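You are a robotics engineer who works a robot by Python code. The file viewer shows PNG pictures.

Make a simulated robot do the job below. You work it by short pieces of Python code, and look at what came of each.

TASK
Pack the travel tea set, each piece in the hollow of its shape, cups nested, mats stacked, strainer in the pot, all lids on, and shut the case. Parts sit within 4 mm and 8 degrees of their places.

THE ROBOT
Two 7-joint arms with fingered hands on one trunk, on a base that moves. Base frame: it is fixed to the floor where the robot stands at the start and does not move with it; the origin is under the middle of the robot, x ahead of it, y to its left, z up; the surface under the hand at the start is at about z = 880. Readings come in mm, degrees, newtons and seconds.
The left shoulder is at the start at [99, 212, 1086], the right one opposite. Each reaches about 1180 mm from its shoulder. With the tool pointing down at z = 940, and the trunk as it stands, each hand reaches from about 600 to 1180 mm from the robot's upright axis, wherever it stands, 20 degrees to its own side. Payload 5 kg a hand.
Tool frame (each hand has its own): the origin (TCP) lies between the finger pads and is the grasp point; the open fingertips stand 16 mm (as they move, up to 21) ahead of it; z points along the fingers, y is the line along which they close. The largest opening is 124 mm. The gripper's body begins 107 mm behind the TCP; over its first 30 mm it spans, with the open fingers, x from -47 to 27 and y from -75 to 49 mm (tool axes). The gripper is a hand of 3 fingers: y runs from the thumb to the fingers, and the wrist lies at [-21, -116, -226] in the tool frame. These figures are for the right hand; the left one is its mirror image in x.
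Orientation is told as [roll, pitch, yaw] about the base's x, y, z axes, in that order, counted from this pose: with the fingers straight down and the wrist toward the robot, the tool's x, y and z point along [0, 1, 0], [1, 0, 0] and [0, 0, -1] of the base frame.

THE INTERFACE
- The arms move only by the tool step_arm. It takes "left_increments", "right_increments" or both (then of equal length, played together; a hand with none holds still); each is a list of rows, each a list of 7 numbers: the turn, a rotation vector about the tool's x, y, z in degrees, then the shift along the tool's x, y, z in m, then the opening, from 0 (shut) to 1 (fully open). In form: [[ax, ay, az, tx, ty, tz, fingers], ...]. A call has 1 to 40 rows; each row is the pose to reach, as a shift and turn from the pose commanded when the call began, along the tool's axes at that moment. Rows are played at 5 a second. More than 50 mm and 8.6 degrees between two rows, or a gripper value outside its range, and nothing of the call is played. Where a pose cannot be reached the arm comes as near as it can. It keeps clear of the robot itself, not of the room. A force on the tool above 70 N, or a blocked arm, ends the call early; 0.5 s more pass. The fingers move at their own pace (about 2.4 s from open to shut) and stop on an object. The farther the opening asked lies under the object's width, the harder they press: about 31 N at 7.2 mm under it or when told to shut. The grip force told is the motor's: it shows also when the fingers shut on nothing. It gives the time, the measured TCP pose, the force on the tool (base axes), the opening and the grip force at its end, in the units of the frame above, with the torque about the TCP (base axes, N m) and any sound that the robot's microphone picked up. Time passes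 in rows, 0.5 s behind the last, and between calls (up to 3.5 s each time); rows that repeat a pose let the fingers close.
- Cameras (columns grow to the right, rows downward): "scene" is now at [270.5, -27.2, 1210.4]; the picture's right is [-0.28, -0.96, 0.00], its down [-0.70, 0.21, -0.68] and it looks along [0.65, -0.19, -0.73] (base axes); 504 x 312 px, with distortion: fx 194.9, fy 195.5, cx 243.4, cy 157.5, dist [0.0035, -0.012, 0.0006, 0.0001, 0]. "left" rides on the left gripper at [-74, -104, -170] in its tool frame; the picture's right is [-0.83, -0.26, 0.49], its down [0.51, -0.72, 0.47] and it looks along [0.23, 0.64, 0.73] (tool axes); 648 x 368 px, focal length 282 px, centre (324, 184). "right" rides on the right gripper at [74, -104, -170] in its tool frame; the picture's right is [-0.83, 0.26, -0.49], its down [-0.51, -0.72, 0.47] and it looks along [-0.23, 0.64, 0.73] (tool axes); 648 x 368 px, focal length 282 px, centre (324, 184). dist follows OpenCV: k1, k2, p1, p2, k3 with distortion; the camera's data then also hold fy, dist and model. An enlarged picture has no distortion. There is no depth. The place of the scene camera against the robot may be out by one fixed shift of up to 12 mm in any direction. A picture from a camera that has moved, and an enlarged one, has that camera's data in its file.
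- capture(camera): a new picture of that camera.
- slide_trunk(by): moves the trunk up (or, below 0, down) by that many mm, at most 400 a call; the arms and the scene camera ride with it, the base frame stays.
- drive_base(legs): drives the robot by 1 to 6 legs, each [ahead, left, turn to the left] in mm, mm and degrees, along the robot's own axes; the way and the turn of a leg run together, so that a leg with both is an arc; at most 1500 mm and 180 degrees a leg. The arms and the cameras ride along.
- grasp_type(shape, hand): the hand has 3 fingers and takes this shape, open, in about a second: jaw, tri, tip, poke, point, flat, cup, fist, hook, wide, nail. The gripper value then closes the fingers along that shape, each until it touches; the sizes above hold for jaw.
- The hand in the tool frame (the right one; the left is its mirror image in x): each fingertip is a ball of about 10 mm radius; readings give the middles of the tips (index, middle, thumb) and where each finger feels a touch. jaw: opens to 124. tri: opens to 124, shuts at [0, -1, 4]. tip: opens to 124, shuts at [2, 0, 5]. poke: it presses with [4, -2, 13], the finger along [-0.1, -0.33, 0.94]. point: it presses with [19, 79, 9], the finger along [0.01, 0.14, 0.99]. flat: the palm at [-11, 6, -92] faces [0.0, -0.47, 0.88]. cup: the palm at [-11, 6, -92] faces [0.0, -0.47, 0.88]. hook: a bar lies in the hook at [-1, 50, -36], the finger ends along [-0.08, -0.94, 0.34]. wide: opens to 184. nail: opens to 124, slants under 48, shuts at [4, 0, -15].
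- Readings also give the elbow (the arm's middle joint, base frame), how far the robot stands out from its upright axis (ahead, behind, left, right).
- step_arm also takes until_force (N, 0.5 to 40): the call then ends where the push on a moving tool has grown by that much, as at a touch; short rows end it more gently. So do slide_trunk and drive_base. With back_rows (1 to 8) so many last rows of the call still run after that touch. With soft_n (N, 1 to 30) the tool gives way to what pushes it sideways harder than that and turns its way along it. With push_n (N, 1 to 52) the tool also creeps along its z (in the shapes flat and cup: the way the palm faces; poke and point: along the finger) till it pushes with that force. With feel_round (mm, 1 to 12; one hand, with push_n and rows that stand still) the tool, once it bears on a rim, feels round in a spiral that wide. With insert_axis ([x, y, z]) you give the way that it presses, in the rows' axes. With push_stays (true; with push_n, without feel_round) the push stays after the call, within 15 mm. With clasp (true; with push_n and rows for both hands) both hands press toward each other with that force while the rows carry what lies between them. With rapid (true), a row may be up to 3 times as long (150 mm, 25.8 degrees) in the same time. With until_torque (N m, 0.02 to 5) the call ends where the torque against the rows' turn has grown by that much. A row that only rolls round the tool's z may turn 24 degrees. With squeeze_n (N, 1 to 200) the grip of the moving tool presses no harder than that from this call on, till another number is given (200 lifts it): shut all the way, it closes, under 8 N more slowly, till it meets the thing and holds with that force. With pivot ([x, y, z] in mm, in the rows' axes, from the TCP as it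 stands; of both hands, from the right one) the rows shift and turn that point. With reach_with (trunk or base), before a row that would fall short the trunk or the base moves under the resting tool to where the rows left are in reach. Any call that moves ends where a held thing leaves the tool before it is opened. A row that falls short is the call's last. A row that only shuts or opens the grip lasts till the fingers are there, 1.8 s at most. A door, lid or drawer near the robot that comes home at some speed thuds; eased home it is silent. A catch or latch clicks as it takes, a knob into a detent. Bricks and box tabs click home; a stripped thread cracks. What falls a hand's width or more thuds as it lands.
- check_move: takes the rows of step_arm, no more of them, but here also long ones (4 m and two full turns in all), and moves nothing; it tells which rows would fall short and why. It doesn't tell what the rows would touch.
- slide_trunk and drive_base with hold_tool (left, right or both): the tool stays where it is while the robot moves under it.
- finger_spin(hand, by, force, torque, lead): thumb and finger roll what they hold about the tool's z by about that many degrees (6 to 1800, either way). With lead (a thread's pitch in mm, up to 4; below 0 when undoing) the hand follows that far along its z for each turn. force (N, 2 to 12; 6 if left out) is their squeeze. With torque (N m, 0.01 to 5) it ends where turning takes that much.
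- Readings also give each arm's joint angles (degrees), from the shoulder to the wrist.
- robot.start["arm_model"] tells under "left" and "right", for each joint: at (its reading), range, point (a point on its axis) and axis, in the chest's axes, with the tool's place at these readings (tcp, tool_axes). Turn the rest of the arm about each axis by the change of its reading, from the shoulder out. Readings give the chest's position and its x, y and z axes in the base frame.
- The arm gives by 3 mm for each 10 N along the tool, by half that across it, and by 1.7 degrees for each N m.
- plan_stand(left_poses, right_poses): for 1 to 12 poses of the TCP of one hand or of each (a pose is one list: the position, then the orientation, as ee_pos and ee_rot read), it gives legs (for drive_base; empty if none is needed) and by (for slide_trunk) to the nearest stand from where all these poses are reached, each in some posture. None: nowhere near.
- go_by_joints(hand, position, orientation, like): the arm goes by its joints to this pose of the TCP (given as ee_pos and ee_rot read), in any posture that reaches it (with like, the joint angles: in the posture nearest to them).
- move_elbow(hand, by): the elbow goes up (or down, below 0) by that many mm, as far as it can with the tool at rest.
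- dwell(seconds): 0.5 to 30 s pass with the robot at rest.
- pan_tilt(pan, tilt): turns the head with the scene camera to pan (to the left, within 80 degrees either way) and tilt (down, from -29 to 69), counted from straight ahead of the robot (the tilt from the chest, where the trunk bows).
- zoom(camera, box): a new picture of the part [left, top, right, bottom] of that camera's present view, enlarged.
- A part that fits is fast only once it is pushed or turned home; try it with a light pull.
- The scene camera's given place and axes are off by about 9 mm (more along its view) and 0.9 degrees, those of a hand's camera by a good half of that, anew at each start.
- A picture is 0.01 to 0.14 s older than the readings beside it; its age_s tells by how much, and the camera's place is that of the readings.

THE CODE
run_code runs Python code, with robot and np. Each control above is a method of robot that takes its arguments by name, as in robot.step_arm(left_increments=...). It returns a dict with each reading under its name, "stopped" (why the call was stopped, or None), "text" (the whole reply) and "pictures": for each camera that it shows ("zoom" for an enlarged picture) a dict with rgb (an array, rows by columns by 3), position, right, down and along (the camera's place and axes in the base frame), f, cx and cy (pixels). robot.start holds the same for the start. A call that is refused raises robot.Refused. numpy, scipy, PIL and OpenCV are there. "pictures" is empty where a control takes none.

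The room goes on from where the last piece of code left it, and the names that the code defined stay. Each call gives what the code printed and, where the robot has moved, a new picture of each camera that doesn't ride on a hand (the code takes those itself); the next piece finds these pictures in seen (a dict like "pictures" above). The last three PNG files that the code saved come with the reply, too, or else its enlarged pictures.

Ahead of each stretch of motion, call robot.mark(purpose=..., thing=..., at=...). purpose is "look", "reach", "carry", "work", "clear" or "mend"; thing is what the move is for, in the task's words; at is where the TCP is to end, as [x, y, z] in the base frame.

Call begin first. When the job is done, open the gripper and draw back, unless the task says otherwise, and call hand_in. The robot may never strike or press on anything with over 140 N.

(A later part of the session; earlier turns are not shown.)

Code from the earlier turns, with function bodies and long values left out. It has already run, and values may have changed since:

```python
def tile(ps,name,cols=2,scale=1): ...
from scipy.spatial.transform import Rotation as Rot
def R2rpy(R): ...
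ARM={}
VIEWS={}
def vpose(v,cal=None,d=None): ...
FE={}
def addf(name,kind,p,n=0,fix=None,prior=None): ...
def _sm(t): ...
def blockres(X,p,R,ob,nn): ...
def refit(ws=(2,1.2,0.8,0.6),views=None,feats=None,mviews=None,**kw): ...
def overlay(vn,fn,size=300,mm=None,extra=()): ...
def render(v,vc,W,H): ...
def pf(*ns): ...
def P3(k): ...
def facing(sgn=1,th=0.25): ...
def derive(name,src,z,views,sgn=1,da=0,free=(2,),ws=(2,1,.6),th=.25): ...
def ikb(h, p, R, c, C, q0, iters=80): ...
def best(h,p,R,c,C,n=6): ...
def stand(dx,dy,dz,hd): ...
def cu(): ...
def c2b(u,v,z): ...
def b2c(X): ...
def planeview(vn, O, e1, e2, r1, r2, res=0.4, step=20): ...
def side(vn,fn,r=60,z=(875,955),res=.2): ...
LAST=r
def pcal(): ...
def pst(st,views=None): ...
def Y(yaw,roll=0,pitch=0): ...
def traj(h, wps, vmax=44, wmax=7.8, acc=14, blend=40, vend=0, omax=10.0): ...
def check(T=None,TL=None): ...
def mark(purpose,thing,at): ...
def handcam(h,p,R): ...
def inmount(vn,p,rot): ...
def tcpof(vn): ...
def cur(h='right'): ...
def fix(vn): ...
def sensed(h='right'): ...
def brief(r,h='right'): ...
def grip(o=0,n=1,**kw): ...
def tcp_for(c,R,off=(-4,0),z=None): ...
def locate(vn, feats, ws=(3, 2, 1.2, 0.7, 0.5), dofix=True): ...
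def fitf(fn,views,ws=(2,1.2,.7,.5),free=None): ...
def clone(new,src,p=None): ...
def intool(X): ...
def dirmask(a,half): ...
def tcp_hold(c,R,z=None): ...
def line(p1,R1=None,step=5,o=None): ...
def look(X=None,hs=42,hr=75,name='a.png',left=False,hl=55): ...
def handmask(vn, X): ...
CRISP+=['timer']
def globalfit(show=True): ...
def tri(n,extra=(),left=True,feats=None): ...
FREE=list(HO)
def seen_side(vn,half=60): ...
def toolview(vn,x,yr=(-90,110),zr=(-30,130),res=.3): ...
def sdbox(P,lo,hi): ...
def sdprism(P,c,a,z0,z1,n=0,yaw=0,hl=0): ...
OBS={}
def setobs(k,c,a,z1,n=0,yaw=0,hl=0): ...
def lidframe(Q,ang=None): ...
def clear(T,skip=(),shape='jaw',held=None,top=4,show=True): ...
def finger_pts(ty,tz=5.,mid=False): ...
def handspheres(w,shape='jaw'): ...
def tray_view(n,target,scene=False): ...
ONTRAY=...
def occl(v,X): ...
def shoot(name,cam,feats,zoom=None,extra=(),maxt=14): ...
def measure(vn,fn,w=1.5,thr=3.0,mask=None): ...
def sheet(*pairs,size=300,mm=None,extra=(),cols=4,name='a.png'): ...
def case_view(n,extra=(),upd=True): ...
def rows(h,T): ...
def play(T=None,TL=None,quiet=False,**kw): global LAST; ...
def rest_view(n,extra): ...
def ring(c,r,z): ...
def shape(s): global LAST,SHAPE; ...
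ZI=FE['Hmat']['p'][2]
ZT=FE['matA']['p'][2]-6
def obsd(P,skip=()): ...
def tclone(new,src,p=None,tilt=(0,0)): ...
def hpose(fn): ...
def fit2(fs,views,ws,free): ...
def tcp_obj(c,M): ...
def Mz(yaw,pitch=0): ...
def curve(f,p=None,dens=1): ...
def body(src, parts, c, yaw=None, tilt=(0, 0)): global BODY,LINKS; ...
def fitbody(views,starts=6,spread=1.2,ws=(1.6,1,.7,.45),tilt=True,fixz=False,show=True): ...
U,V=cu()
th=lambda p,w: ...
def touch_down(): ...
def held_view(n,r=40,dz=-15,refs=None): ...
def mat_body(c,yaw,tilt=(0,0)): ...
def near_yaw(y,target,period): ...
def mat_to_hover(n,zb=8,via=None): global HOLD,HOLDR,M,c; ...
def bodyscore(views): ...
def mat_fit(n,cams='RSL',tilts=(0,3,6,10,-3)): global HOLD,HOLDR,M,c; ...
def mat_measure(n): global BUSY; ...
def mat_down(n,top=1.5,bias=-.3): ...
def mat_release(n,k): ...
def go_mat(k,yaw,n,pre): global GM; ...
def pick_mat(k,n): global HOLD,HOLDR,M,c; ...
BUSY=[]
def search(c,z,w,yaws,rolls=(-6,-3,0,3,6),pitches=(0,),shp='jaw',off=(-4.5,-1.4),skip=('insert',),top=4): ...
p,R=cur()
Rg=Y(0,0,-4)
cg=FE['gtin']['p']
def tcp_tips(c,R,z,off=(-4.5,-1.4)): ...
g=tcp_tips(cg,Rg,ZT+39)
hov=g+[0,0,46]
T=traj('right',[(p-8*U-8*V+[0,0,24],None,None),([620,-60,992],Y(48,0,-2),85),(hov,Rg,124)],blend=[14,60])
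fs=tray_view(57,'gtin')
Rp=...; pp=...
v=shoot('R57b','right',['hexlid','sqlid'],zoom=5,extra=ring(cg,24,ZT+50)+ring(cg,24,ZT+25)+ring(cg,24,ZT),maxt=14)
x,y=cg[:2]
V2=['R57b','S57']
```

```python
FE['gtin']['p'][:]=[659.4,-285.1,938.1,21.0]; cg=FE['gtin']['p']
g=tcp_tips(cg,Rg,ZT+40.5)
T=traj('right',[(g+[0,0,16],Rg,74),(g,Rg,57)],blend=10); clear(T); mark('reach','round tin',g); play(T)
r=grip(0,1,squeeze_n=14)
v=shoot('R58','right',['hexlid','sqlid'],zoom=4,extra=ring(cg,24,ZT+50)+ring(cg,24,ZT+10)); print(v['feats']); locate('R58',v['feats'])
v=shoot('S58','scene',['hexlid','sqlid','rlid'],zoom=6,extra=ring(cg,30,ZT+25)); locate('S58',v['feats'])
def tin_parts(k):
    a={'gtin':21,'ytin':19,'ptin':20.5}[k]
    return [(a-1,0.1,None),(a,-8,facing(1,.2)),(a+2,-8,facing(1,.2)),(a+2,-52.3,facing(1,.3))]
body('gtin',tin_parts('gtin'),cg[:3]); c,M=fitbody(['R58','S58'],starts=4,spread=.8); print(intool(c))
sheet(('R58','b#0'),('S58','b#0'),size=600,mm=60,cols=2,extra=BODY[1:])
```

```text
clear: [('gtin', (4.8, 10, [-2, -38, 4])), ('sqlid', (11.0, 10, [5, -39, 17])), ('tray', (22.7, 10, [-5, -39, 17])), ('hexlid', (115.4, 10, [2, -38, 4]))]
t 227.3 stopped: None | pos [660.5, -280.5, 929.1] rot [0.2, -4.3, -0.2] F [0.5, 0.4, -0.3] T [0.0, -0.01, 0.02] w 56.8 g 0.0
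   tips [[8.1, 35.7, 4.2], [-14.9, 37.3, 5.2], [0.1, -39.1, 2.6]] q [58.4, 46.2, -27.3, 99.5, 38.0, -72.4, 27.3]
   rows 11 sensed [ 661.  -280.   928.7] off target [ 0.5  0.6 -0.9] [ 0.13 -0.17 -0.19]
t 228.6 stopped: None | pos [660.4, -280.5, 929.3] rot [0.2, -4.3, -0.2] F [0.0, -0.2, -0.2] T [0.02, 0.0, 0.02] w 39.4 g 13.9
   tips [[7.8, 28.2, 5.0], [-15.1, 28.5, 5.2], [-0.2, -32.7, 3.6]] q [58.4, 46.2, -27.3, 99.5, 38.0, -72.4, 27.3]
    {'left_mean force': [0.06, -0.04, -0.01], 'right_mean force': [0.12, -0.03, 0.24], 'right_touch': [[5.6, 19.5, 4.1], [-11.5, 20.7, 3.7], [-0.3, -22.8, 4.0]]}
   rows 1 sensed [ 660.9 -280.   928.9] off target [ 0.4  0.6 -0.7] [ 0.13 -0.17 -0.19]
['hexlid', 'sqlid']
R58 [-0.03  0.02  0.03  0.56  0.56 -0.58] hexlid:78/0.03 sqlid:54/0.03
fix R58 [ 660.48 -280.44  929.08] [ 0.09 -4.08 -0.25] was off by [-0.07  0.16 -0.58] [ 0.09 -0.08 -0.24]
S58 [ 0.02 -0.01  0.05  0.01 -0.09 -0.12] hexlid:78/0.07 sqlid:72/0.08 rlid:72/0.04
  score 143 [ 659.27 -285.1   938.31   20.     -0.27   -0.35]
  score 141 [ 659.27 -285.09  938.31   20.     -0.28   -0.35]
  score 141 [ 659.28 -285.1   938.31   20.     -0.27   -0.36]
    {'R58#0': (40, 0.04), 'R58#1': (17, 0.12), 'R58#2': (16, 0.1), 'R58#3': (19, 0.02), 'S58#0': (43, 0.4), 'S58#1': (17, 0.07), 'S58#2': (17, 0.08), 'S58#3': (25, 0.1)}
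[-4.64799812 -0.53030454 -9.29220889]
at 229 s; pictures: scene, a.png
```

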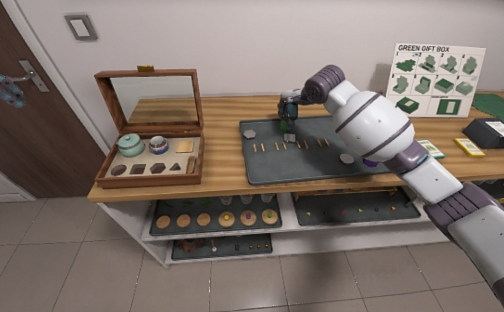

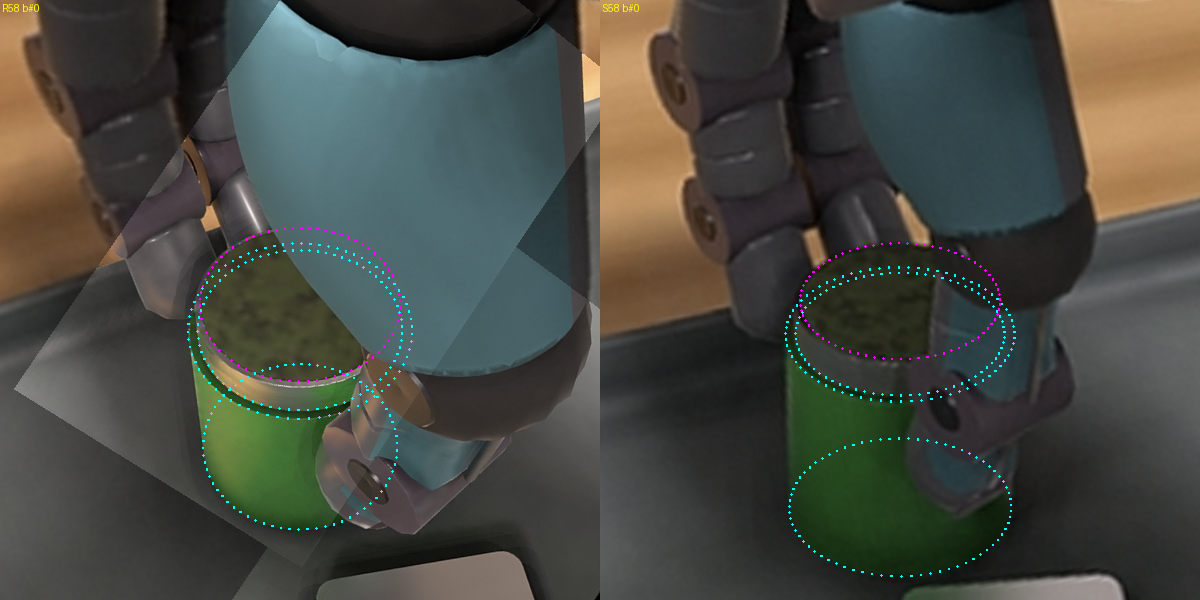

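```python
p,R=cur(); HOLD=intool(c); HOLDR=R.T@Mz(0); ONTRAY.remove('gtin'); OBS.pop('gtin')
hr=FE['Hround']['p']; hov,R1=tcp_obj([hr[0],hr[1],ZI+52.4+9],Mz(-38))
def heldclear(T,rad,zs,skip=()):
    out={}
    for i,(p,R,w) in enumerate(T):
        Mo=R@HOLDR; co=p+R@HOLD; a=np.radians(np.arange(0,360,20))
        P=np.vstack([co+np.c_[rad*np.cos(a),rad*np.sin(a),np.full(len(a),z)]@Mo.T for z in zs])
        for k,d in obsd(P,skip).items():
            if k not in out or d.min()<out[k][0]: out[k]=(round(float(d.min()),1),i)
    o=sorted(out.items(),key=lambda a:a[1][0])[:4]; print('held clear:',o); return o
T=traj('right',[(p+[-4,4,62],None,None),([560,40,1010],Y(-18,0,-4),None),([hov[0]-3,hov[1]-6,1005],R1,None),(hov,R1,None)],blend=[30,60,22],acc=11)
clear(T[1:],held=40); heldclear(T[3:],23,(-52.4,-25,0)); check(T)
mark('carry','round tin',hov-[0,0,29]); play(T)
def tin_view(n,k,h,views='RSL'):
    global c,M,HOLD,HOLDR,BUSY
    hh=FE[h]['p']; BUSY=[h]; p,R=cur(); c0=p+R@HOLD
    case_view(n,extra=ring(hh,26,ZI)+ring(c0,24,c0[2])+ring(c0,24,c0[2]-25)); p,R=cur(); c0=p+R@HOLD; M0=R@HOLDR
    yaw=np.degrees(np.arctan2(M0[1,0],M0[0,0])); t=Rot.from_matrix(M0@Mz(yaw).T).as_rotvec(degrees=True)
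    body(k,tin_parts(k),c0,yaw,t[:2]); c,M=fitbody([x+str(n) for x in views],starts=4,spread=.7,ws=(1.2,.8,.5))
    if FE[k]['kind']=='circ': M=M@Mz(yaw)
    print('top moved in hand',(intool(c)-HOLD).round(2),'| bottom offset u,v,z',(b2c(c+M@[0,0,-52.4])-b2c(hh[:3])).round(2),'top',(b2c(c)-b2c(hh[:3])).round(2))
    sheet(*[(x+str(n),'b#0') for x in 'RSL'],size=480,mm=62,cols=3,extra=BODY[1:]+[h])
tin_view(59,'gtin','Hround')
```

```text
clear: [('potC', (14.7, 19, [11, 41, -7])), ('wallL', (16.3, 19, [5, -29, 17])), ('wallF', (23.7, 19, [-2, -30, 4])), ('insert', (31.4, 19, [-5, -29, 17]))]
held clear: [('insert', (9.0, 17)), ('wallL', (12.0, 17)), ('wallF', (23.5, 15)), ('tray', (30.8, 17))]
21 rows: every row is in reach
right fingertips at the last pose, as now bent (base frame): [[607.0, 336.0, 957.0], [593.0, 317.0, 957.0], [555.0, 367.0, 954.0]]
t 233.3 stopped: None | pos [579.0, 347.7, 959.5] rot [0.1, -4.4, -38.4] F [0.5, -0.2, -0.6] T [-0.02, 0.01, -0.03] w 35.9 g 14.3
   tips [[9.4, 26.1, 4.7], [-14.3, 28.4, 4.9], [0.2, -30.4, 4.0]] q [105.7, -9.5, -93.7, 73.2, 47.4, -106.6, 117.8]
    {'right_touch': [[5.1, 19.3, 3.8], [-11.5, 21.6, 3.0], [-0.8, -22.9, 4.2]]}
   rows 21 sensed [579.6 347.3 959.9] off target [0.4 0.4 0.4] [-0.13 -0.22 -0.2 ]
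S59 [ 0.01 -0.   -0.06  0.2   0.03 -0.28] Hsq:72/0.07 Hhex:78/0.07 Htri:69/0.07 matT:72/0.06
L59 [0. 0. 0. 0. 0. 0.] 
R59 [0. 0. 0. 0. 0. 0.] 
fix R59 [579.96 347.1  960.16] [  0.14  -4.3  -38.47] was off by [0.7  0.17 0.65] [-0.09 -0.2  -0.22]
  score 168 [576.76 344.09 969.14  20.    -0.35  -0.27]
  score 167 [576.76 344.09 969.12  20.    -0.28  -0.35]
  score 166 [576.82 344.09 969.07  20.    -0.16  -0.39]
    {'R59#0': (36, 0.06), 'R59#1': (21, 0.15), 'R59#2': (17, 0.05), 'R59#3': (19, 0.2), 'S59#0': (54, 0.34), 'S59#1': (31, 0.06), 'S59#2': (27, 0.13), 'S59#3': (29, 0.06), 'L59#2': (7, 0.17), 'L59#3': (9, 0.45), 'L59#1': (7, 0.37)}
top moved in hand [0.33 0.57 0.28] | bottom offset u,v,z [1.59 0.07 9.42] top [ 1.28  0.34 61.82]
at 233 s; pictures: scene, a.png
```

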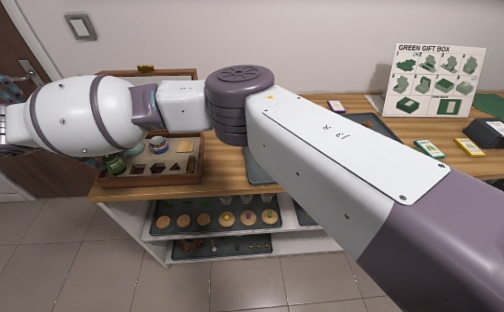

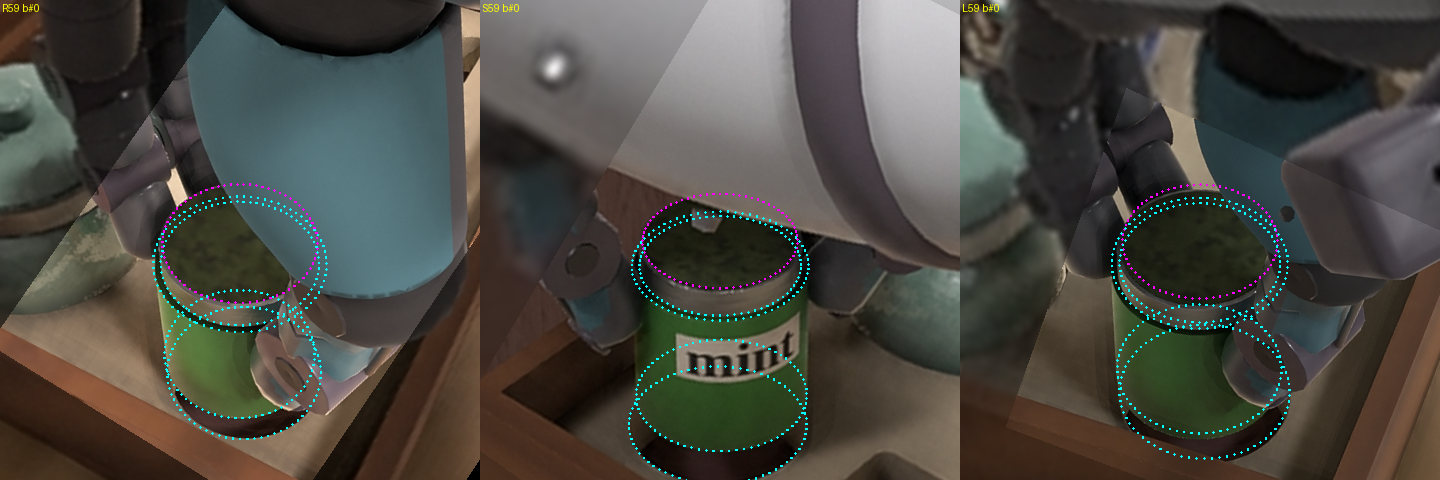

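```python
print(ARM['right']['rng'].tolist())
FE['Hround']['mask']={'R59':facing(1,.55),'L59':facing(1,.6),'S59':facing(1,.2)}
for vn in('R59','L59'): locate(vn,['Hround','wall'],ws=(1.5,1,.6,.45),dofix=(vn=='R59'))
locate('S59',['Hround','Hsq','Hhex','Htri','matT'])
FE['Hround'].pop('mask')
c,M=fitbody(['R59','S59','L59'],starts=4,spread=.5,ws=(1.,.7,.5)); hh=FE['Hround']['p']
print('top moved in hand',(intool(c)-HOLD).round(2),'| bottom offset u,v,z',(b2c(c+M@[0,0,-52.4])-b2c(hh[:3])).round(2),'top',(b2c(c)-b2c(hh[:3])).round(2))
sheet(*[(x+'59','Hround') for x in 'RSL'],size=520,mm=50,cols=3,extra=['b#3','wall'])
```

```text
[[-66.0, 170.0], [-23.0, 147.0], [-147.0, 147.0], [2.0, 144.0], [-164.0, 164.0], [-115.0, 115.0], [-172.0, 172.0]]
R59 [ 0.01 -0.02  0.01 -0.5  -0.25  0.01] Hround:19/0.04 wall:13/0.03
fix R59 [580.42 347.55 960.  ] [  0.16  -4.29 -38.45] was off by [ 0.46  0.45 -0.16] [ 0.02 -0.01  0.01]
L59 [ 0.05 -0.02 -0.02 -0.22 -0.67  0.03] Hround:7/0.01 wall:12/0.08
S59 [ 0.01 -0.   -0.06  0.23  0.03 -0.3 ] Hsq:72/0.07 Hhex:78/0.07 Htri:69/0.07 matT:72/0.06 Hround:31/0.04
  score 208 [577.26 344.37 968.7   20.    -0.44  -0.1 ]
  score 208 [577.25 344.37 968.7   20.    -0.44  -0.1 ]
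  score 207 [577.26 344.37 968.7   20.    -0.43  -0.1 ]
    {'R59#0': (37, 0.04), 'R59#1': (20, 0.17), 'R59#2': (17, 0.04), 'R59#3': (20, 0.09), 'S59#0': (52, 0.34), 'S59#1': (29, 0.07), 'S59#2': (28, 0.11), 'S59#3': (29, 0.09), 'L59#2': (9, 0.06), 'L59#3': (23, 0.05), 'L59#0': (11, 0.05), 'L59#1': (7, 0.14)}
top moved in hand [0.22 0.68 0.56] | bottom offset u,v,z [1.87 0.33 8.98] top [ 1.71  0.71 61.38]
at 233 s; pictures: a.png
```

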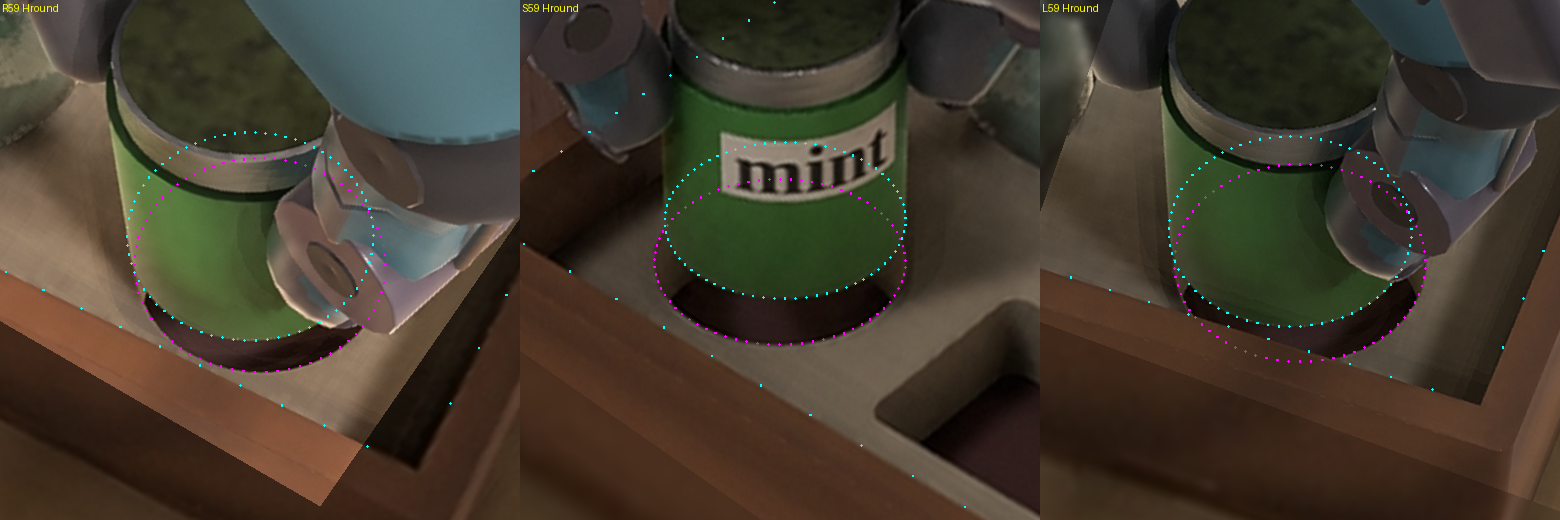

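```python
HOLD=intool(c); HOLDR=cur()[1].T@M@Mz(-38)
def set_down(h,yaw,height,depth=20.3,bias=(-.3,0),step=3.5,uf=3):
    hh=FE[h]['p']; tgt,R1=tcp_obj(np.array([hh[0],hh[1],ZI-depth+height])+bias[0]*U+bias[1]*V,Mz(yaw)); p,R=cur()
    T=[(np.r_[tgt[:2],p[2]-1],R1,0)]+[(np.r_[tgt[:2],z],R1,0) for z in np.linspace(p[2]-1,tgt[2],int(np.ceil((p[2]-1-tgt[2])/step))+1)[1:]]
    r=play(T,until_force=uf); print('bottom over the floor',round(cur()[0][2]-tgt[2]-depth+19.7,1)); return r
r=set_down('Hround',-38,52.4)
look(FE['Hround']['p'][:3]+[0,0,15],hs=45,hr=75)
```

```text
t 235.7 stopped: None | pos [577.6, 348.2, 931.4] rot [0.6, -3.6, -38.4] F [0.5, 0.7, 0.2] T [-0.01, 0.01, 0.0] w 37.1 g 14.0
   tips [[7.9, 26.6, 5.3], [-15.8, 26.8, 5.6], [0.1, -31.3, 3.1]] q [103.4, -9.3, -94.3, 72.8, 45.9, -105.2, 118.5]
    {'right_touch': [[6.3, 19.5, 4.4], [-11.5, 20.8, 3.3], [-0.2, -22.7, 3.5]]}
   rows 10 sensed [577.5 347.  931.4] off target [-0.8 -0.3  0.6] [0.28 0.29 0.06]
bottom over the floor -0.6
at 236 s; pictures: scene, a.png
```

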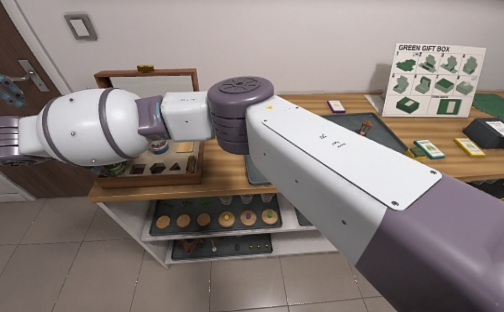

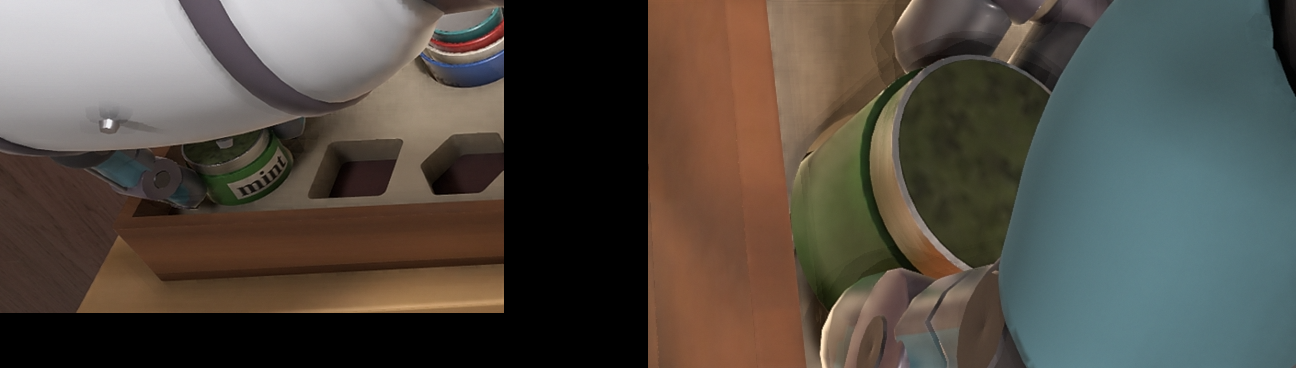

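```python
p,R=cur(); mark('clear','round tin',p+[0,0,45])
play([(p,R,47),(p+[0,0,.5],R,48),(p+[0,0,4],R,49),(p+[0,0,12],R,50),(p+[0,0,26],R,52),(p+[0,0,45],R,56)])
setobs('gtinC',hr,23,940); FREE.remove('Hround'); BUSY=[]
cl=FE['rlid']['p']; Rl=Y(12,0,-1.8); g=tcp_for(cl,Rl,(-4.6,-.6),z=ZT+16.5); GM=(g,Rl)
p,R=cur(); T=traj('right',[(p+[-6,-8,36],None,None),([545,40,1015],Y(-18,0,-3),60),([g[0]+6,g[1]+14,975],Rl,60),(g+[0,0,17],Rl,60)],blend=[20,60,35])
o=clear(T); check(T); mark('reach','round lid',g); play(T)
fs=tray_view(60,'rlid'); print(fs); locate('R60',[f for f in fs if f in CRISP])
rest_view(60,ring(hr,25,940)+ring(hr,25,920))
body('gtin',tin_parts('gtin')[:3],[hr[0],hr[1],940]); c,M=fitbody(['S60','L60'],starts=4,spread=.6,ws=(1.2,.8,.5)); print('tin top u,v,z',(b2c(c)-b2c(hr[:3])).round(2))
tile([overlay('R60','rlid',480,mm=60)]+[overlay(x,'b#0',480,mm=45,extra=BODY[1:]) for x in('S60','L60')],'a.png',3)
```

```text
t 238.3 stopped: None | pos [577.1, 347.0, 977.7] rot [0.6, -3.6, -38.4] F [-0.2, 0.6, 0.6] T [-0.02, 0.02, 0.0] w 55.6 g 0.0
   tips [[8.7, 37.7, 4.3], [-15.4, 37.5, 3.8], [-0.2, -38.0, 3.1]] q [106.3, -8.9, -92.1, 74.5, 47.8, -107.6, 117.5]
   rows 6 sensed [577.2 346.7 976.7] off target [-1.1 -0.7  1. ] [0.31 0.26 0.03]
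clear: [('rlid', (13.2, 22, [-2, -40, 4])), ('tray', (13.5, 22, [-5, -40, 17])), ('gtinC', (27.0, 0, [-5, -38, 17])), ('potC', (27.2, 0, [12, 37, 15]))]
23 rows: every row is in reach
right fingertips at the last pose, as now bent (base frame): [[474.0, -407.0, 916.0], [480.0, -431.0, 917.0], [402.0, -432.0, 915.0]]
t 243.3 stopped: None | pos [437.9, -424.7, 917.6] rot [0.0, -2.1, 11.8] F [0.7, -0.2, 0.2] T [0.0, 0.01, -0.04] w 59.8 g 0.0
   tips [[9.1, 40.5, 5.6], [-15.2, 38.9, 4.2], [-0.4, -40.9, 3.6]] q [110.5, 93.1, -105.2, 116.6, 68.0, -36.2, 21.4]
   rows 23 sensed [ 438.8 -424.6  918.8] off target [-0.9 -1.3 -0.3] [ 0.04 -0.2  -0.11]
['sqlid', 'rlid', 'ptin']
R60 [-0.02 -0.02  0.05 -0.83  0.11  0.44] sqlid:72/0.04 rlid:46/0.08
fix R60 [ 439.1  -423.94  918.56] [ 0.04 -1.94 11.89] was off by [-0.66 -0.68 -0.51] [ 0.07 -0.13 -0.11]
S60 [ 0.01 -0.01 -0.05  0.27  0.05 -0.49] Hsq:72/0.04 Hhex:78/0.04 Htri:69/0.05 matT:72/0.07
L60 [ 0.01 -0.   -0.11 -0.21 -0.84  0.04] Hsq:67/0.03 Hhex:78/0.02 Htri:69/0.03 matT:72/0.05
  score 161 [574.64 343.79 939.72  20.    -1.36  -2.25]
  score 156 [574.6  343.75 939.83  20.    -1.31  -2.21]
  score 152 [574.7  343.82 939.86  20.    -1.31  -1.66]
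    {'S60#0': (72, 0.31), 'S60#1': (31, 0.15), 'S60#2': (27, 0.07), 'L60#0': (72, 0.18), 'L60#1': (29, 0.08), 'L60#2': (29, 0.08)}
tin top u,v,z [-0.75 -0.36 32.39]
at 243 s; pictures: scene, a.png
```

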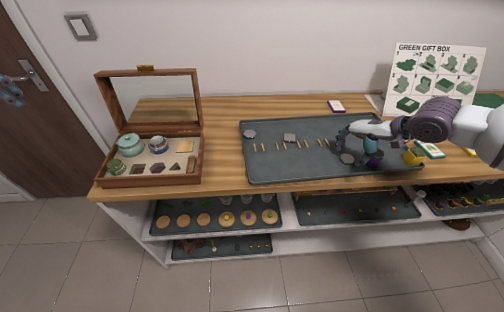

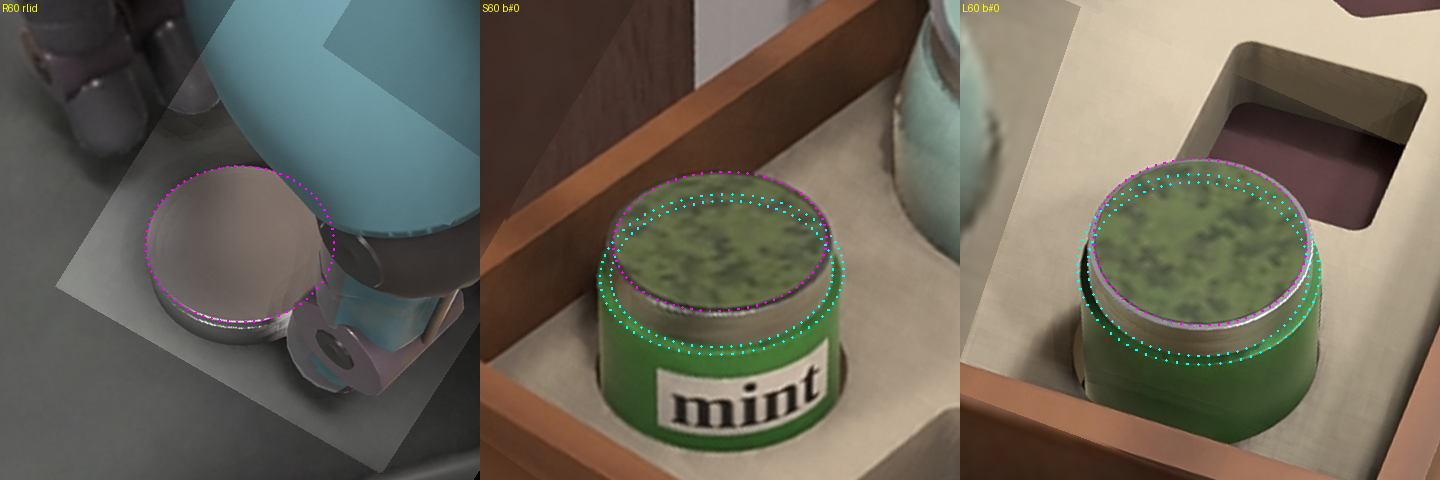

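```python
def tin_rest(n,k,h,yaw=None,views='SL'):
    a={'gtin':21,'ytin':19,'ptin':20.5}[k]; hh=FE[h]['p']
    body(k,[(a,0,facing(-1,.3)),(a,-8,facing(1,.2)),(a+2,-8,facing(1,.2))],[hh[0],hh[1],939.9],yaw)
    c,M=fitbody([x+str(n) for x in views],starts=4,spread=.5,ws=(1.,.7,.45),tilt=False); print('tin top u,v,z',(b2c(c)-b2c(hh[:3])).round(2)); return c,M
TC={}; TC['gtin']=tin_rest(60,'gtin','Hround')
g,R=GM; r=touch_down(); assert r['stopped'] and abs(cur()[0][2]-ZT-16.5)<2.5
r=grip(0,2,squeeze_n=14)
cl=FE['rlid']['p']; look(np.r_[cl[:2],ZT+15],hs=45,hr=60)
```

```text
score 130 [574.61 343.9  939.62  21.    -0.     0.  ]
  score 129 [574.6  343.9  939.61  21.    -0.     0.  ]
  score 129 [574.61 343.91 939.62  21.    -0.    -0.  ]
    {'S60#0': (29, 0.28), 'S60#1': (31, 0.08), 'S60#2': (26, 0.33), 'L60#0': (31, 0.04), 'L60#1': (29, 0.06), 'L60#2': (29, 0.09)}
tin top u,v,z [-0.8  -0.26 32.29]
t 245.0 stopped: stopped in row 5 (right hand): the force on the tool changed by as much as was asked; the commanded pose now lies on the row's line, as far along as the tool got | pos [439.6, -424.0, 902.8] rot [0.0, -1.9, 12.3] F [-0.2, 0.7, 0.5] T [0.02, -0.01, 0.01] w 60.1 g 0.1
   tips [[9.1, 40.5, 5.6], [-15.2, 38.9, 4.2], [-0.4, -40.9, 3.6]] q [109.0, 92.3, -105.7, 115.7, 67.2, -34.4, 21.5]
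    {'right_touch': [None, None, [4.9, -45.6, 15.7]], 'stopped in row 5 (right hand)': "the force on the tool changed by as much as was asked; the commanded pose now lies on the row's line, as far along as the tool got"}
   rows 5 sensed [ 440.2 -424.2  903. ] off target [ 0.4 -1.   3.9] [ 0.07 -0.09  0.32]
t 246.7 stopped: None | pos [440.1, -425.4, 902.7] rot [0.0, -1.9, 12.2] F [0.3, -1.1, 1.7] T [-0.03, -0.04, -0.02] w 39.2 g 13.5
   tips [[10.0, 27.2, 5.3], [-15.1, 28.0, 3.7], [0.3, -31.1, 3.0]] q [109.0, 92.4, -105.7, 115.7, 67.1, -34.3, 21.5]
    {'left_mean force': [0.18, -0.18, -0.13], 'right_mean force': [-0.22, -0.04, 0.89], 'right_touch': [[7.0, 21.2, 7.0], [-11.9, 21.9, 7.3], [-1.1, -23.2, 4.7]]}
   rows 2 sensed [ 440.4 -424.7  903.3] off target [ 0.1 -0.5  0.3] [ 0.01 -0.08 -0.03]
at 247 s; pictures: scene, a.png
```

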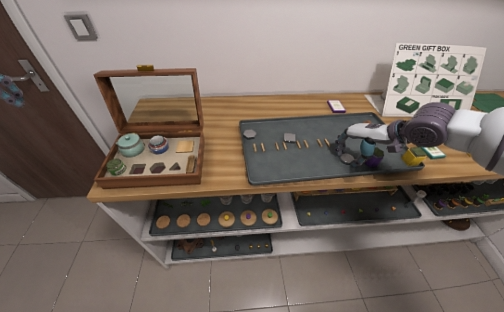

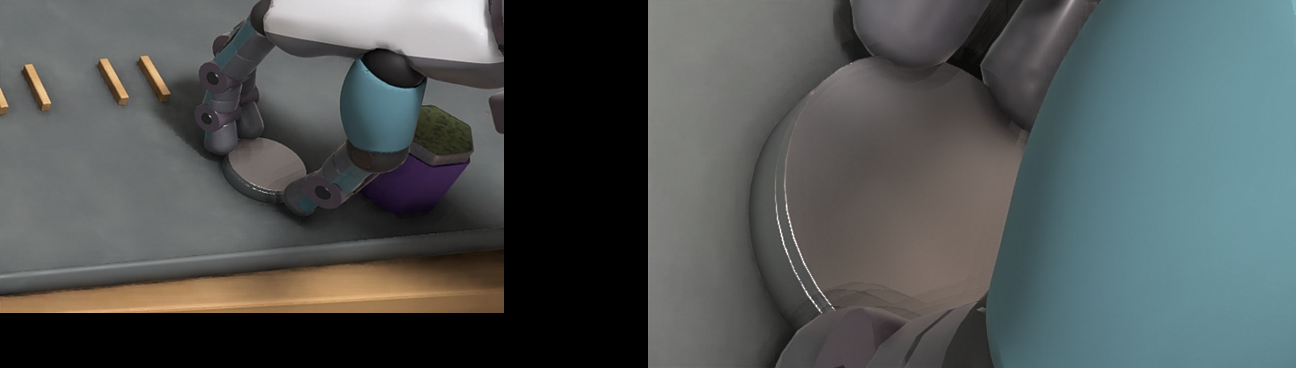

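```python
v=shoot('R61','right',['sqlid'],zoom=4,extra=ring(cl,24,ZT+8)); locate('R61',v['feats'])
def lid_parts(k):
    a=LA[k]; return [(a,0,None),(a,-12,facing(1,.3))]
LA={'rlid':23.45,'sqlid':21.6,'hexlid':23.1}
body('rlid',lid_parts('rlid'),cl[:3]); c,M=fitbody(['R61'],starts=4,spread=.6,tilt=False,fixz=True); print(intool(c))
p,R=cur(); HOLD=intool(c); HOLDR=R.T@Mz(12); ONTRAY.remove('rlid'); OBS.pop('rlid')
ct=TC['gtin'][0]; hov,R1=tcp_obj(ct+[0,0,12+7],Mz(79))
T=traj('right',[(p+[2,4,70],None,None),([535,20,1008],Y(52,0,-1.8),None),([hov[0]-3,hov[1]-10,1000],R1,None),(hov,R1,None)],blend=[35,60,20],acc=10)
clear(T[2:],held=40); heldclear(T[3:],23.5,(-12,0)); check(T)
fin=(hov-[0,0,15.5],R1,48); clear([fin],skip=('gtinC',))
mark('carry','round lid',fin[0]); play(T)
def lid_view(n,k,ct,views='RSL',show=True):
    global c,M,HOLD,HOLDR
    p,R=cur(); c0=p+R@HOLD
    case_view(n,extra=ring(ct,24,ct[2])+ring(c0,24,c0[2])+ring(ct,24,ct[2]-15)); p,R=cur(); c0=p+R@HOLD; M0=R@HOLDR
    yaw=np.degrees(np.arctan2(M0[1,0],M0[0,0])); t=Rot.from_matrix(M0@Mz(yaw).T).as_rotvec(degrees=True)
    body(k,lid_parts(k),c0,yaw,t[:2]); c,M=fitbody([x+str(n) for x in views],starts=6,spread=.7,ws=(1.2,.8,.5))
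    if FE[k]['kind']=='circ': M=M@Mz(yaw)
    print('moved in hand',(intool(c)-HOLD).round(2),'| mouth against the tin top u,v,z',(b2c(c+M@[0,0,-12])-b2c(ct)).round(2),'top',(b2c(c)-b2c(ct)).round(2))
    if show: sheet(*[(x+str(n),'b#0') for x in 'RSL'],size=520,mm=45,cols=3,extra=BODY[1:]+['tinT'])
clone('tinT','gtin',[*ct,21.]); lid_view(62,'rlid',ct)
```

```text
R61 [-0.01 -0.02 -0.01 -0.38  0.22 -0.04] sqlid:72/0.03
fix R61 [ 440.11 -424.13  903.35] [ 0.08 -2.   12.34] was off by [-0.09  0.11  0.34] [ 0.05 -0.09  0.02]
  score 36 [ 440.84 -428.34  897.47   23.45   -0.      0.  ]
  score 35 [ 440.85 -428.36  897.47   23.45   -0.      0.  ]
  score 35 [ 440.85 -428.36  897.47   23.45   -0.      0.  ]
    {'R61#0': (29, 0.05), 'R61#1': (14, 0.11)}
[-4.27341501 -0.38663508  5.86943335]
clear: [('gtinC', (6.6, 22, [-5, -29, 17])), ('wallL', (19.4, 22, [4, 29, 15])), ('wallF', (33.6, 22, [12, 29, 15])), ('insert', (37.4, 22, [-5, -29, 17]))]
held clear: [('gtinC', (6.6, 21)), ('wallL', (20.7, 21)), ('wallF', (28.5, 21)), ('insert', (39.3, 21))]
25 rows: every row is in reach
right fingertips at the last pose, as now bent (base frame): [[566.0, 374.0, 960.0], [590.0, 371.0, 961.0], [564.0, 316.0, 960.0]]
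clear: [('wallL', (3.5, 0, [4, 33, 15])), ('insert', (21.7, 0, [-5, -33, 17])), ('wallF', (27.5, 0, [12, 33, 15])), ('tray', (43.5, 0, [-5, -33, 17]))]
t 252.2 stopped: None | pos [570.1, 344.6, 962.1] rot [0.4, -2.1, 79.2] F [0.5, -0.7, -0.1] T [-0.02, 0.02, 0.01] w 32.0 g 14.1
   tips [[9.0, 23.2, 5.1], [-14.7, 27.2, 4.9], [-0.1, -27.2, 2.7]] q [107.5, 10.0, -93.5, 80.0, 93.0, -46.2, -12.1]
    {'right_touch': [[3.3, 23.9, 14.4], [-9.9, 23.9, 14.8], [-0.9, -19.8, 5.5]]}
   rows 25 sensed [570.5 346.1 962.4] off target [ 0.1  1.2 -2.1] [ 0.16  0.27 -0.06]
S62 [ 0.   -0.   -0.04  0.14  0.03 -0.38] Hsq:72/0.05 Hhex:78/0.05 Htri:69/0.05 matT:72/0.05
L62 [ 0.04 -0.03 -0.07 -0.18 -0.53 -0.21] Hsq:31/0.04 Hhex:45/0.02 Htri:59/0.03
R62 [-0.02 -0.02  0.01 -0.56  0.31 -0.58] Hsq:49/0.04
fix R62 [570.15 346.19 962.47] [ 0.37 -2.08 79.29] was off by [-0.3   1.32 -2.03] [ 0.13  0.28 -0.04]
  score 79 [574.89 347.68 954.2   23.45 -10.71   0.99]
  score 61 [574.12 347.16 954.86  23.45 -10.2    1.1 ]
  score 47 [574.53 347.22 955.03  23.45  -6.74   1.87]
    {'R62#0': (26, 0.16), 'R62#1': (13, 0.31), 'S62#0': (41, 0.08), 'S62#1': (19, 0.13), 'L62#0': (16, 0.24), 'L62#1': (9, 0.3)}
moved in hand [-0.16  2.43  2.46] | mouth against the tin top u,v,z [-0.23  1.53  2.79] top [-0.45  3.76 14.58]
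at 252 s; pictures: scene, a.png
```

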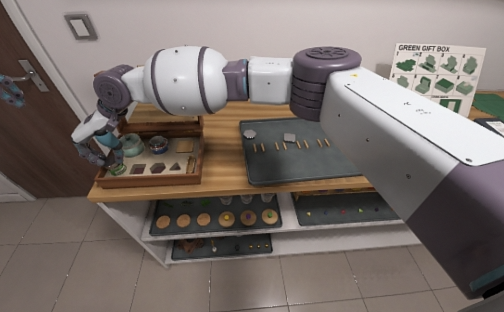

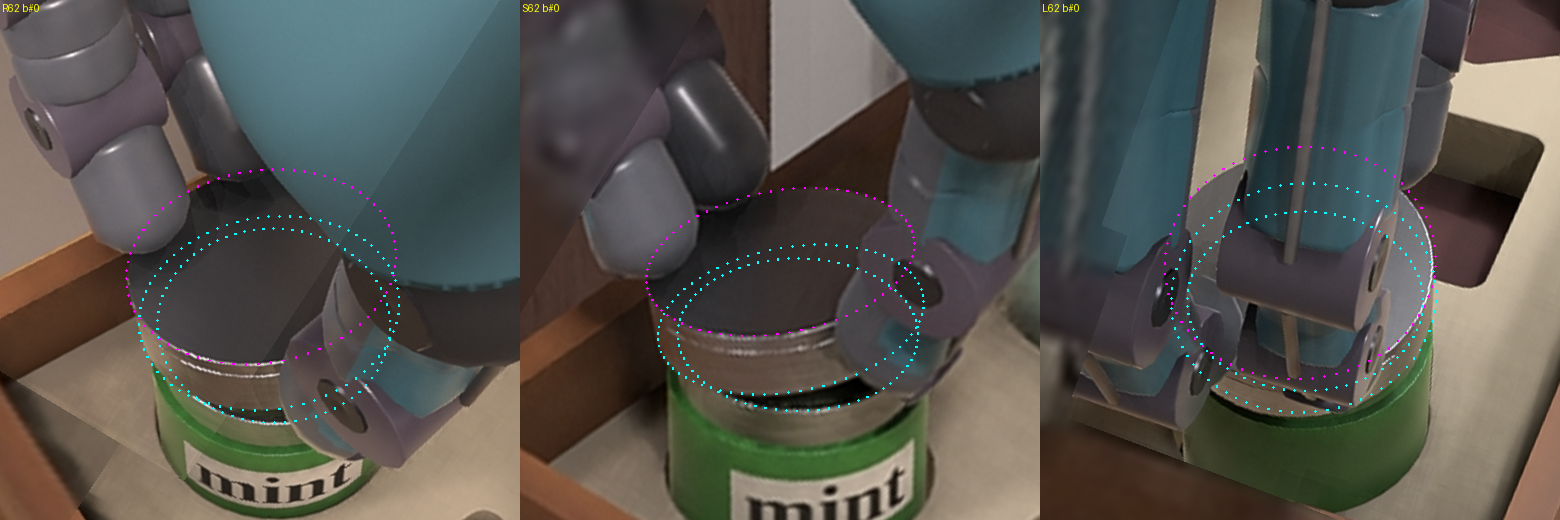

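```python
best_=[]
for t0,z0 in((-10,954),(-13,953),(-16,953)):
    body('rlid',lid_parts('rlid'),[574.9,348,z0],None,(t0,2)); c,M=fitbody(['R62','S62','L62'],starts=8,spread=1.,ws=(1.6,1.1,.7,.5))
    best_.append(FE['b#0']['p'].copy())
sheet(*[(x+'62','b#0') for x in 'RSL'],size=620,mm=36,cols=3,extra=BODY[1:])
print(LAST['right_touch'],LAST['right_fingertips'])
```

```text
score 100 [575.4  348.1  953.65  23.45 -10.68   0.96]
  score 100 [575.4  348.11 953.65  23.45 -10.71   0.94]
  score 100 [575.39 348.11 953.65  23.45 -10.73   0.93]
    {'R62#0': (27, 0.1), 'R62#1': (12, 0.12), 'S62#0': (41, 0.11), 'S62#1': (19, 0.13), 'L62#0': (23, 0.12), 'L62#1': (12, 0.13)}
  score 100 [575.4  348.08 953.63  23.45 -10.72   1.05]
  score 99 [575.39 348.12 953.66  23.45 -10.62   0.94]
  score 99 [575.39 348.12 953.64  23.45 -10.7    0.89]
    {'R62#0': (27, 0.09), 'R62#1': (12, 0.11), 'S62#0': (41, 0.15), 'S62#1': (20, 0.12), 'L62#0': (23, 0.12), 'L62#1': (12, 0.13)}
  score 100 [575.4  348.1  953.65  23.45 -10.68   0.95]
  score 97 [575.4  348.1  953.61  23.45 -10.86   0.98]
  score 97 [575.4  348.08 953.58  23.45 -10.82   1.06]
    {'R62#0': (27, 0.1), 'R62#1': (12, 0.13), 'S62#0': (41, 0.1), 'S62#1': (19, 0.13), 'L62#0': (23, 0.12), 'L62#1': (11, 0.09)}
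[[3.3, 23.9, 14.4], [-9.9, 23.9, 14.8], [-0.9, -19.8, 5.5]] [[9.0, 23.2, 5.1], [-14.7, 27.2, 4.9], [-0.1, -27.2, 2.7]]
at 252 s; pictures: a.png
```

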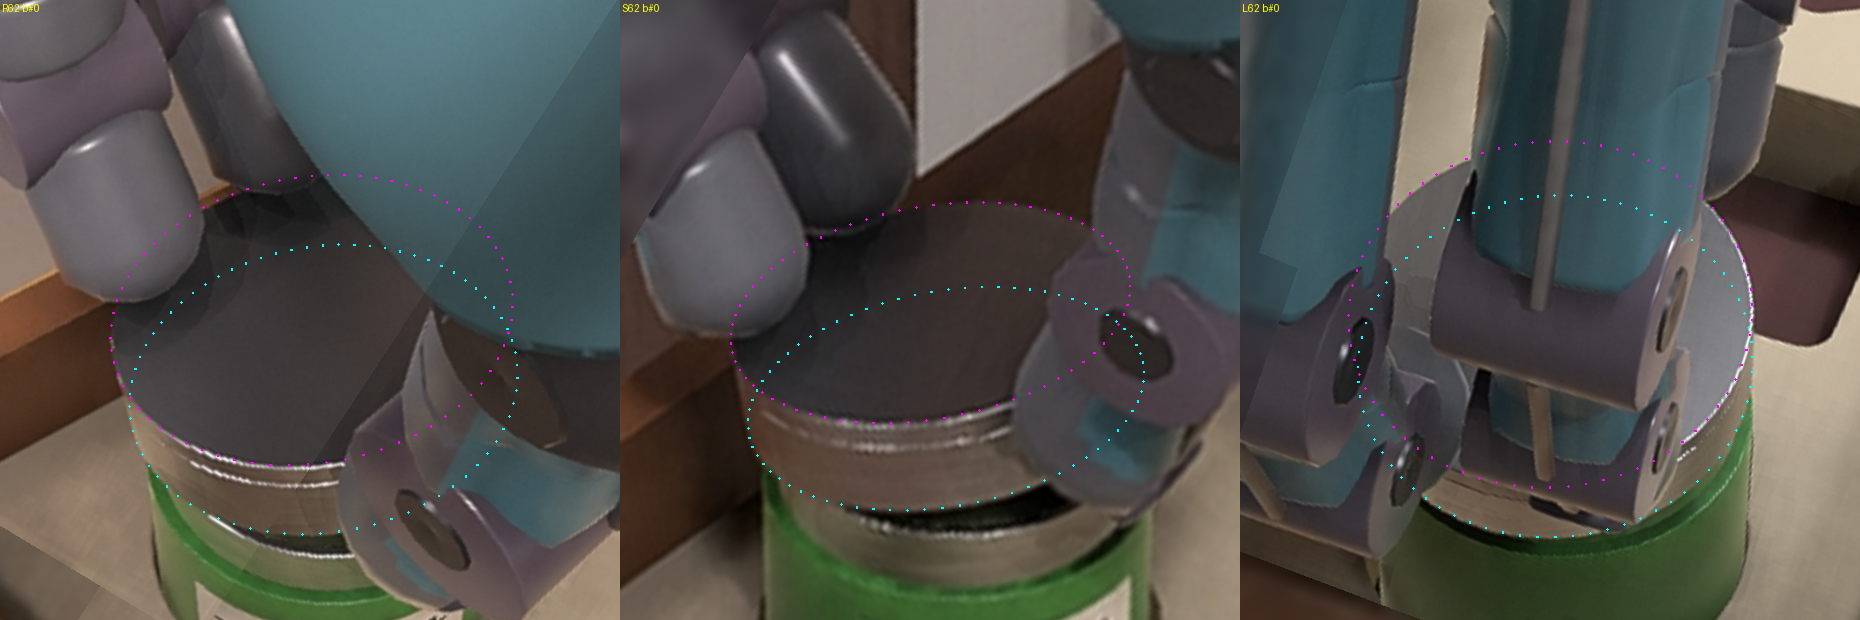

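```python
p,R=cur(); M=M@Mz(79); HOLD=intool(c); HOLDR=R.T@M
mouth0=c+M@[0,0,-12]; mouth1=ct+[0,0,3.2]; rv=Rot.from_matrix(Mz(79)@M.T).as_rotvec(); T=[]
for a,b in((.2,.05),(.5,.3),(.8,.7),(1,1),(1,1)):
    Ma=Rot.from_rotvec(rv*a).as_matrix()@M; mo=mouth0+(mouth1-mouth0)*[b,b,a]; q,Rq=tcp_obj(mo+Ma@[0,0,12],Ma); T.append((q,Rq,0))
T=T[:4]; clear(T,held=32,skip=('gtinC',)); check(T); mark('carry','round lid',T[-1][0]-[0,0,11]); play(T)
lid_view(63,'rlid',ct)
```

```text
clear: [('wallL', (19.8, 0, [4, 24, 15])), ('insert', (32.0, 3, [-5, -24, 17])), ('wallF', (32.6, 0, [12, 24, 15])), ('potC', (51.2, 3, [-16, 26, 5]))]
4 rows: every row is in reach
right fingertips at the last pose, as now bent (base frame): [[566.0, 365.0, 965.0], [589.0, 364.0, 965.0], [564.0, 314.0, 956.0]]
t 253.5 stopped: None | pos [569.0, 340.9, 964.9] rot [1.4, -12.3, 79.1] F [0.5, 0.2, 0.4] T [-0.03, 0.03, 0.01] w 32.1 g 14.0
   tips [[7.9, 22.3, 5.0], [-16.6, 27.8, 4.4], [0.5, -28.1, 4.0]] q [103.3, 15.0, -90.4, 84.3, 93.8, -38.0, -15.9]
    {'right_touch': [[2.5, 23.1, 14.5], [-9.5, 24.6, 15.0], [-1.0, -20.5, 4.9]]}
   rows 4 sensed [569.1 340.3 964.2] off target [-0.1 -0.1  1.1] [-0.43 -0.03 -0.06]
S63 [ 0.01  0.   -0.05  0.22 -0.03 -0.32] Hsq:72/0.05 Hhex:78/0.05 Htri:69/0.06 matT:72/0.07
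L63 [ 0.04 -0.03 -0.08 -0.16 -0.63 -0.18] Hsq:31/0.05 Hhex:41/0.02 Htri:54/0.03
R63 [ 0.    0.01 -0.01  0.29 -0.2  -0.23] Hsq:47/0.06
fix R63 [569.34 339.88 964.25] [  1.29 -12.36  79.12] was off by [ 0.12 -0.51  1.2 ] [-0.41 -0.08 -0.06]
  score 92 [574.67 342.54 956.16  23.45   0.03  -2.54]
  score 91 [574.67 342.51 956.18  23.45   0.28  -2.47]
  score 91 [574.66 342.55 956.18  23.45   0.06  -2.54]
    {'R63#0': (23, 0.1), 'R63#1': (11, 0.15), 'S63#0': (43, 0.09), 'S63#1': (19, 0.42), 'L63#0': (17, 0.04), 'L63#1': (16, 0.06)}
moved in hand [-0.06 -0.74 -0.32] | mouth against the tin top u,v,z [ 0.84 -1.22  4.55] top [ 0.31 -1.33 16.54]
at 253 s; pictures: scene, a.png
```

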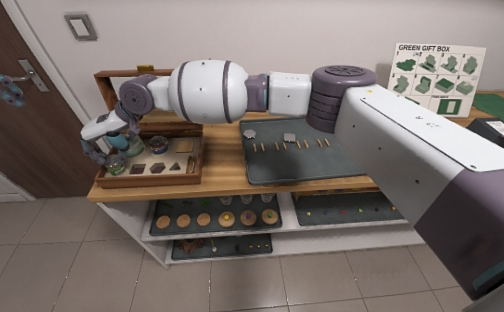

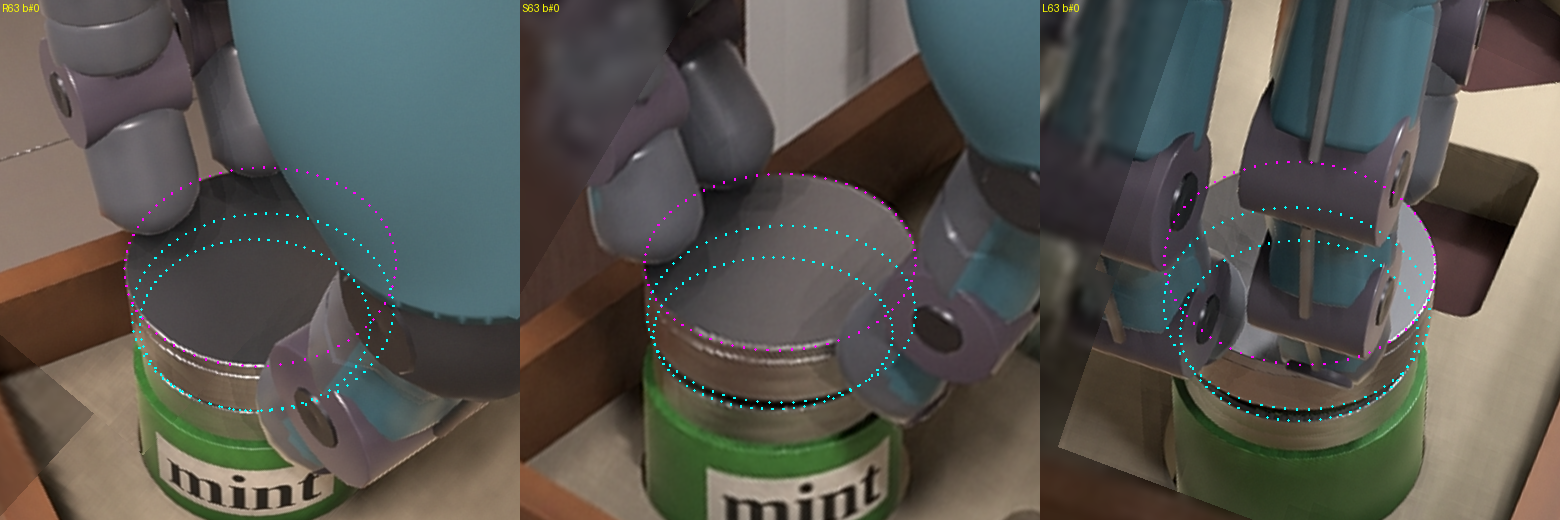

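```python
def lidfit(n,k,c0,yaw=None,views='RSL',tries=((0,0,0),(2,1,0),(-2,1,0),(0,-2,-.7),(0,2,-.7)),parts=None):
    out=[]
    for a,b,dz in tries:
        body(k,parts or lid_parts(k),np.array(c0)+[0,0,dz],yaw,(a,b)); fitbody([x+str(n) for x in views],starts=4,spread=.8,ws=(1.6,1.1,.7,.5),show=False)
        sc=0; per={}
        for x in views:
            vn=x+str(n)
            for kk in BODY:
                if kk in VIEWS[vn]['obs']:
                    idx,ob,nn=VIEWS[vn]['obs'][kk]; r=blockres(curve(FE[kk])[0][idx],*vpose(VIEWS[vn]),ob,nn); s=np.exp(-(r/.2)**2/2).sum(); sc+=s; per[x+kk[-1]]=int(s)
        out.append((sc,FE['b#0']['p'].copy(),per))
    out.sort(key=lambda a:-a[0])
    for sc,q,per in out: print(int(sc),q.round(2),per)
    q=out[0][1]; body(k,parts or lid_parts(k),q[:3],q[4] if len(q)>6 else None,q[-2:]); return hpose('b#0')
c,M=lidfit(63,'rlid',[574.7,342.8,955.8])
print('mouth',(b2c(c+M@[0,0,-12])-b2c(ct)).round(2))
sheet(*[(x+'63','b#0') for x in 'RSL'],size=620,mm=34,cols=3,extra=BODY[1:])
```

```text
90 [574.66 342.56 956.18  23.45   0.08  -2.54] {'R0': 15, 'R1': 7, 'S0': 32, 'S1': 4, 'L0': 16, 'L1': 14}
86 [574.7  342.74 956.4   23.45  -0.25  -1.91] {'R0': 13, 'R1': 5, 'S0': 21, 'S1': 15, 'L0': 15, 'L1': 14}
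83 [574.66 342.64 956.27  23.45  -0.27  -2.36] {'R0': 11, 'R1': 6, 'S0': 25, 'S1': 8, 'L0': 16, 'L1': 14}
81 [574.66 342.57 956.19  23.45   0.09  -2.53] {'R0': 9, 'R1': 6, 'S0': 29, 'S1': 5, 'L0': 16, 'L1': 14}
68 [574.66 342.55 956.17  23.45   0.06  -2.54] {'R0': 8, 'R1': 5, 'S0': 21, 'S1': 1, 'L0': 17, 'L1': 14}
mouth [ 0.82 -1.19  4.57]
at 253 s; pictures: a.png
```

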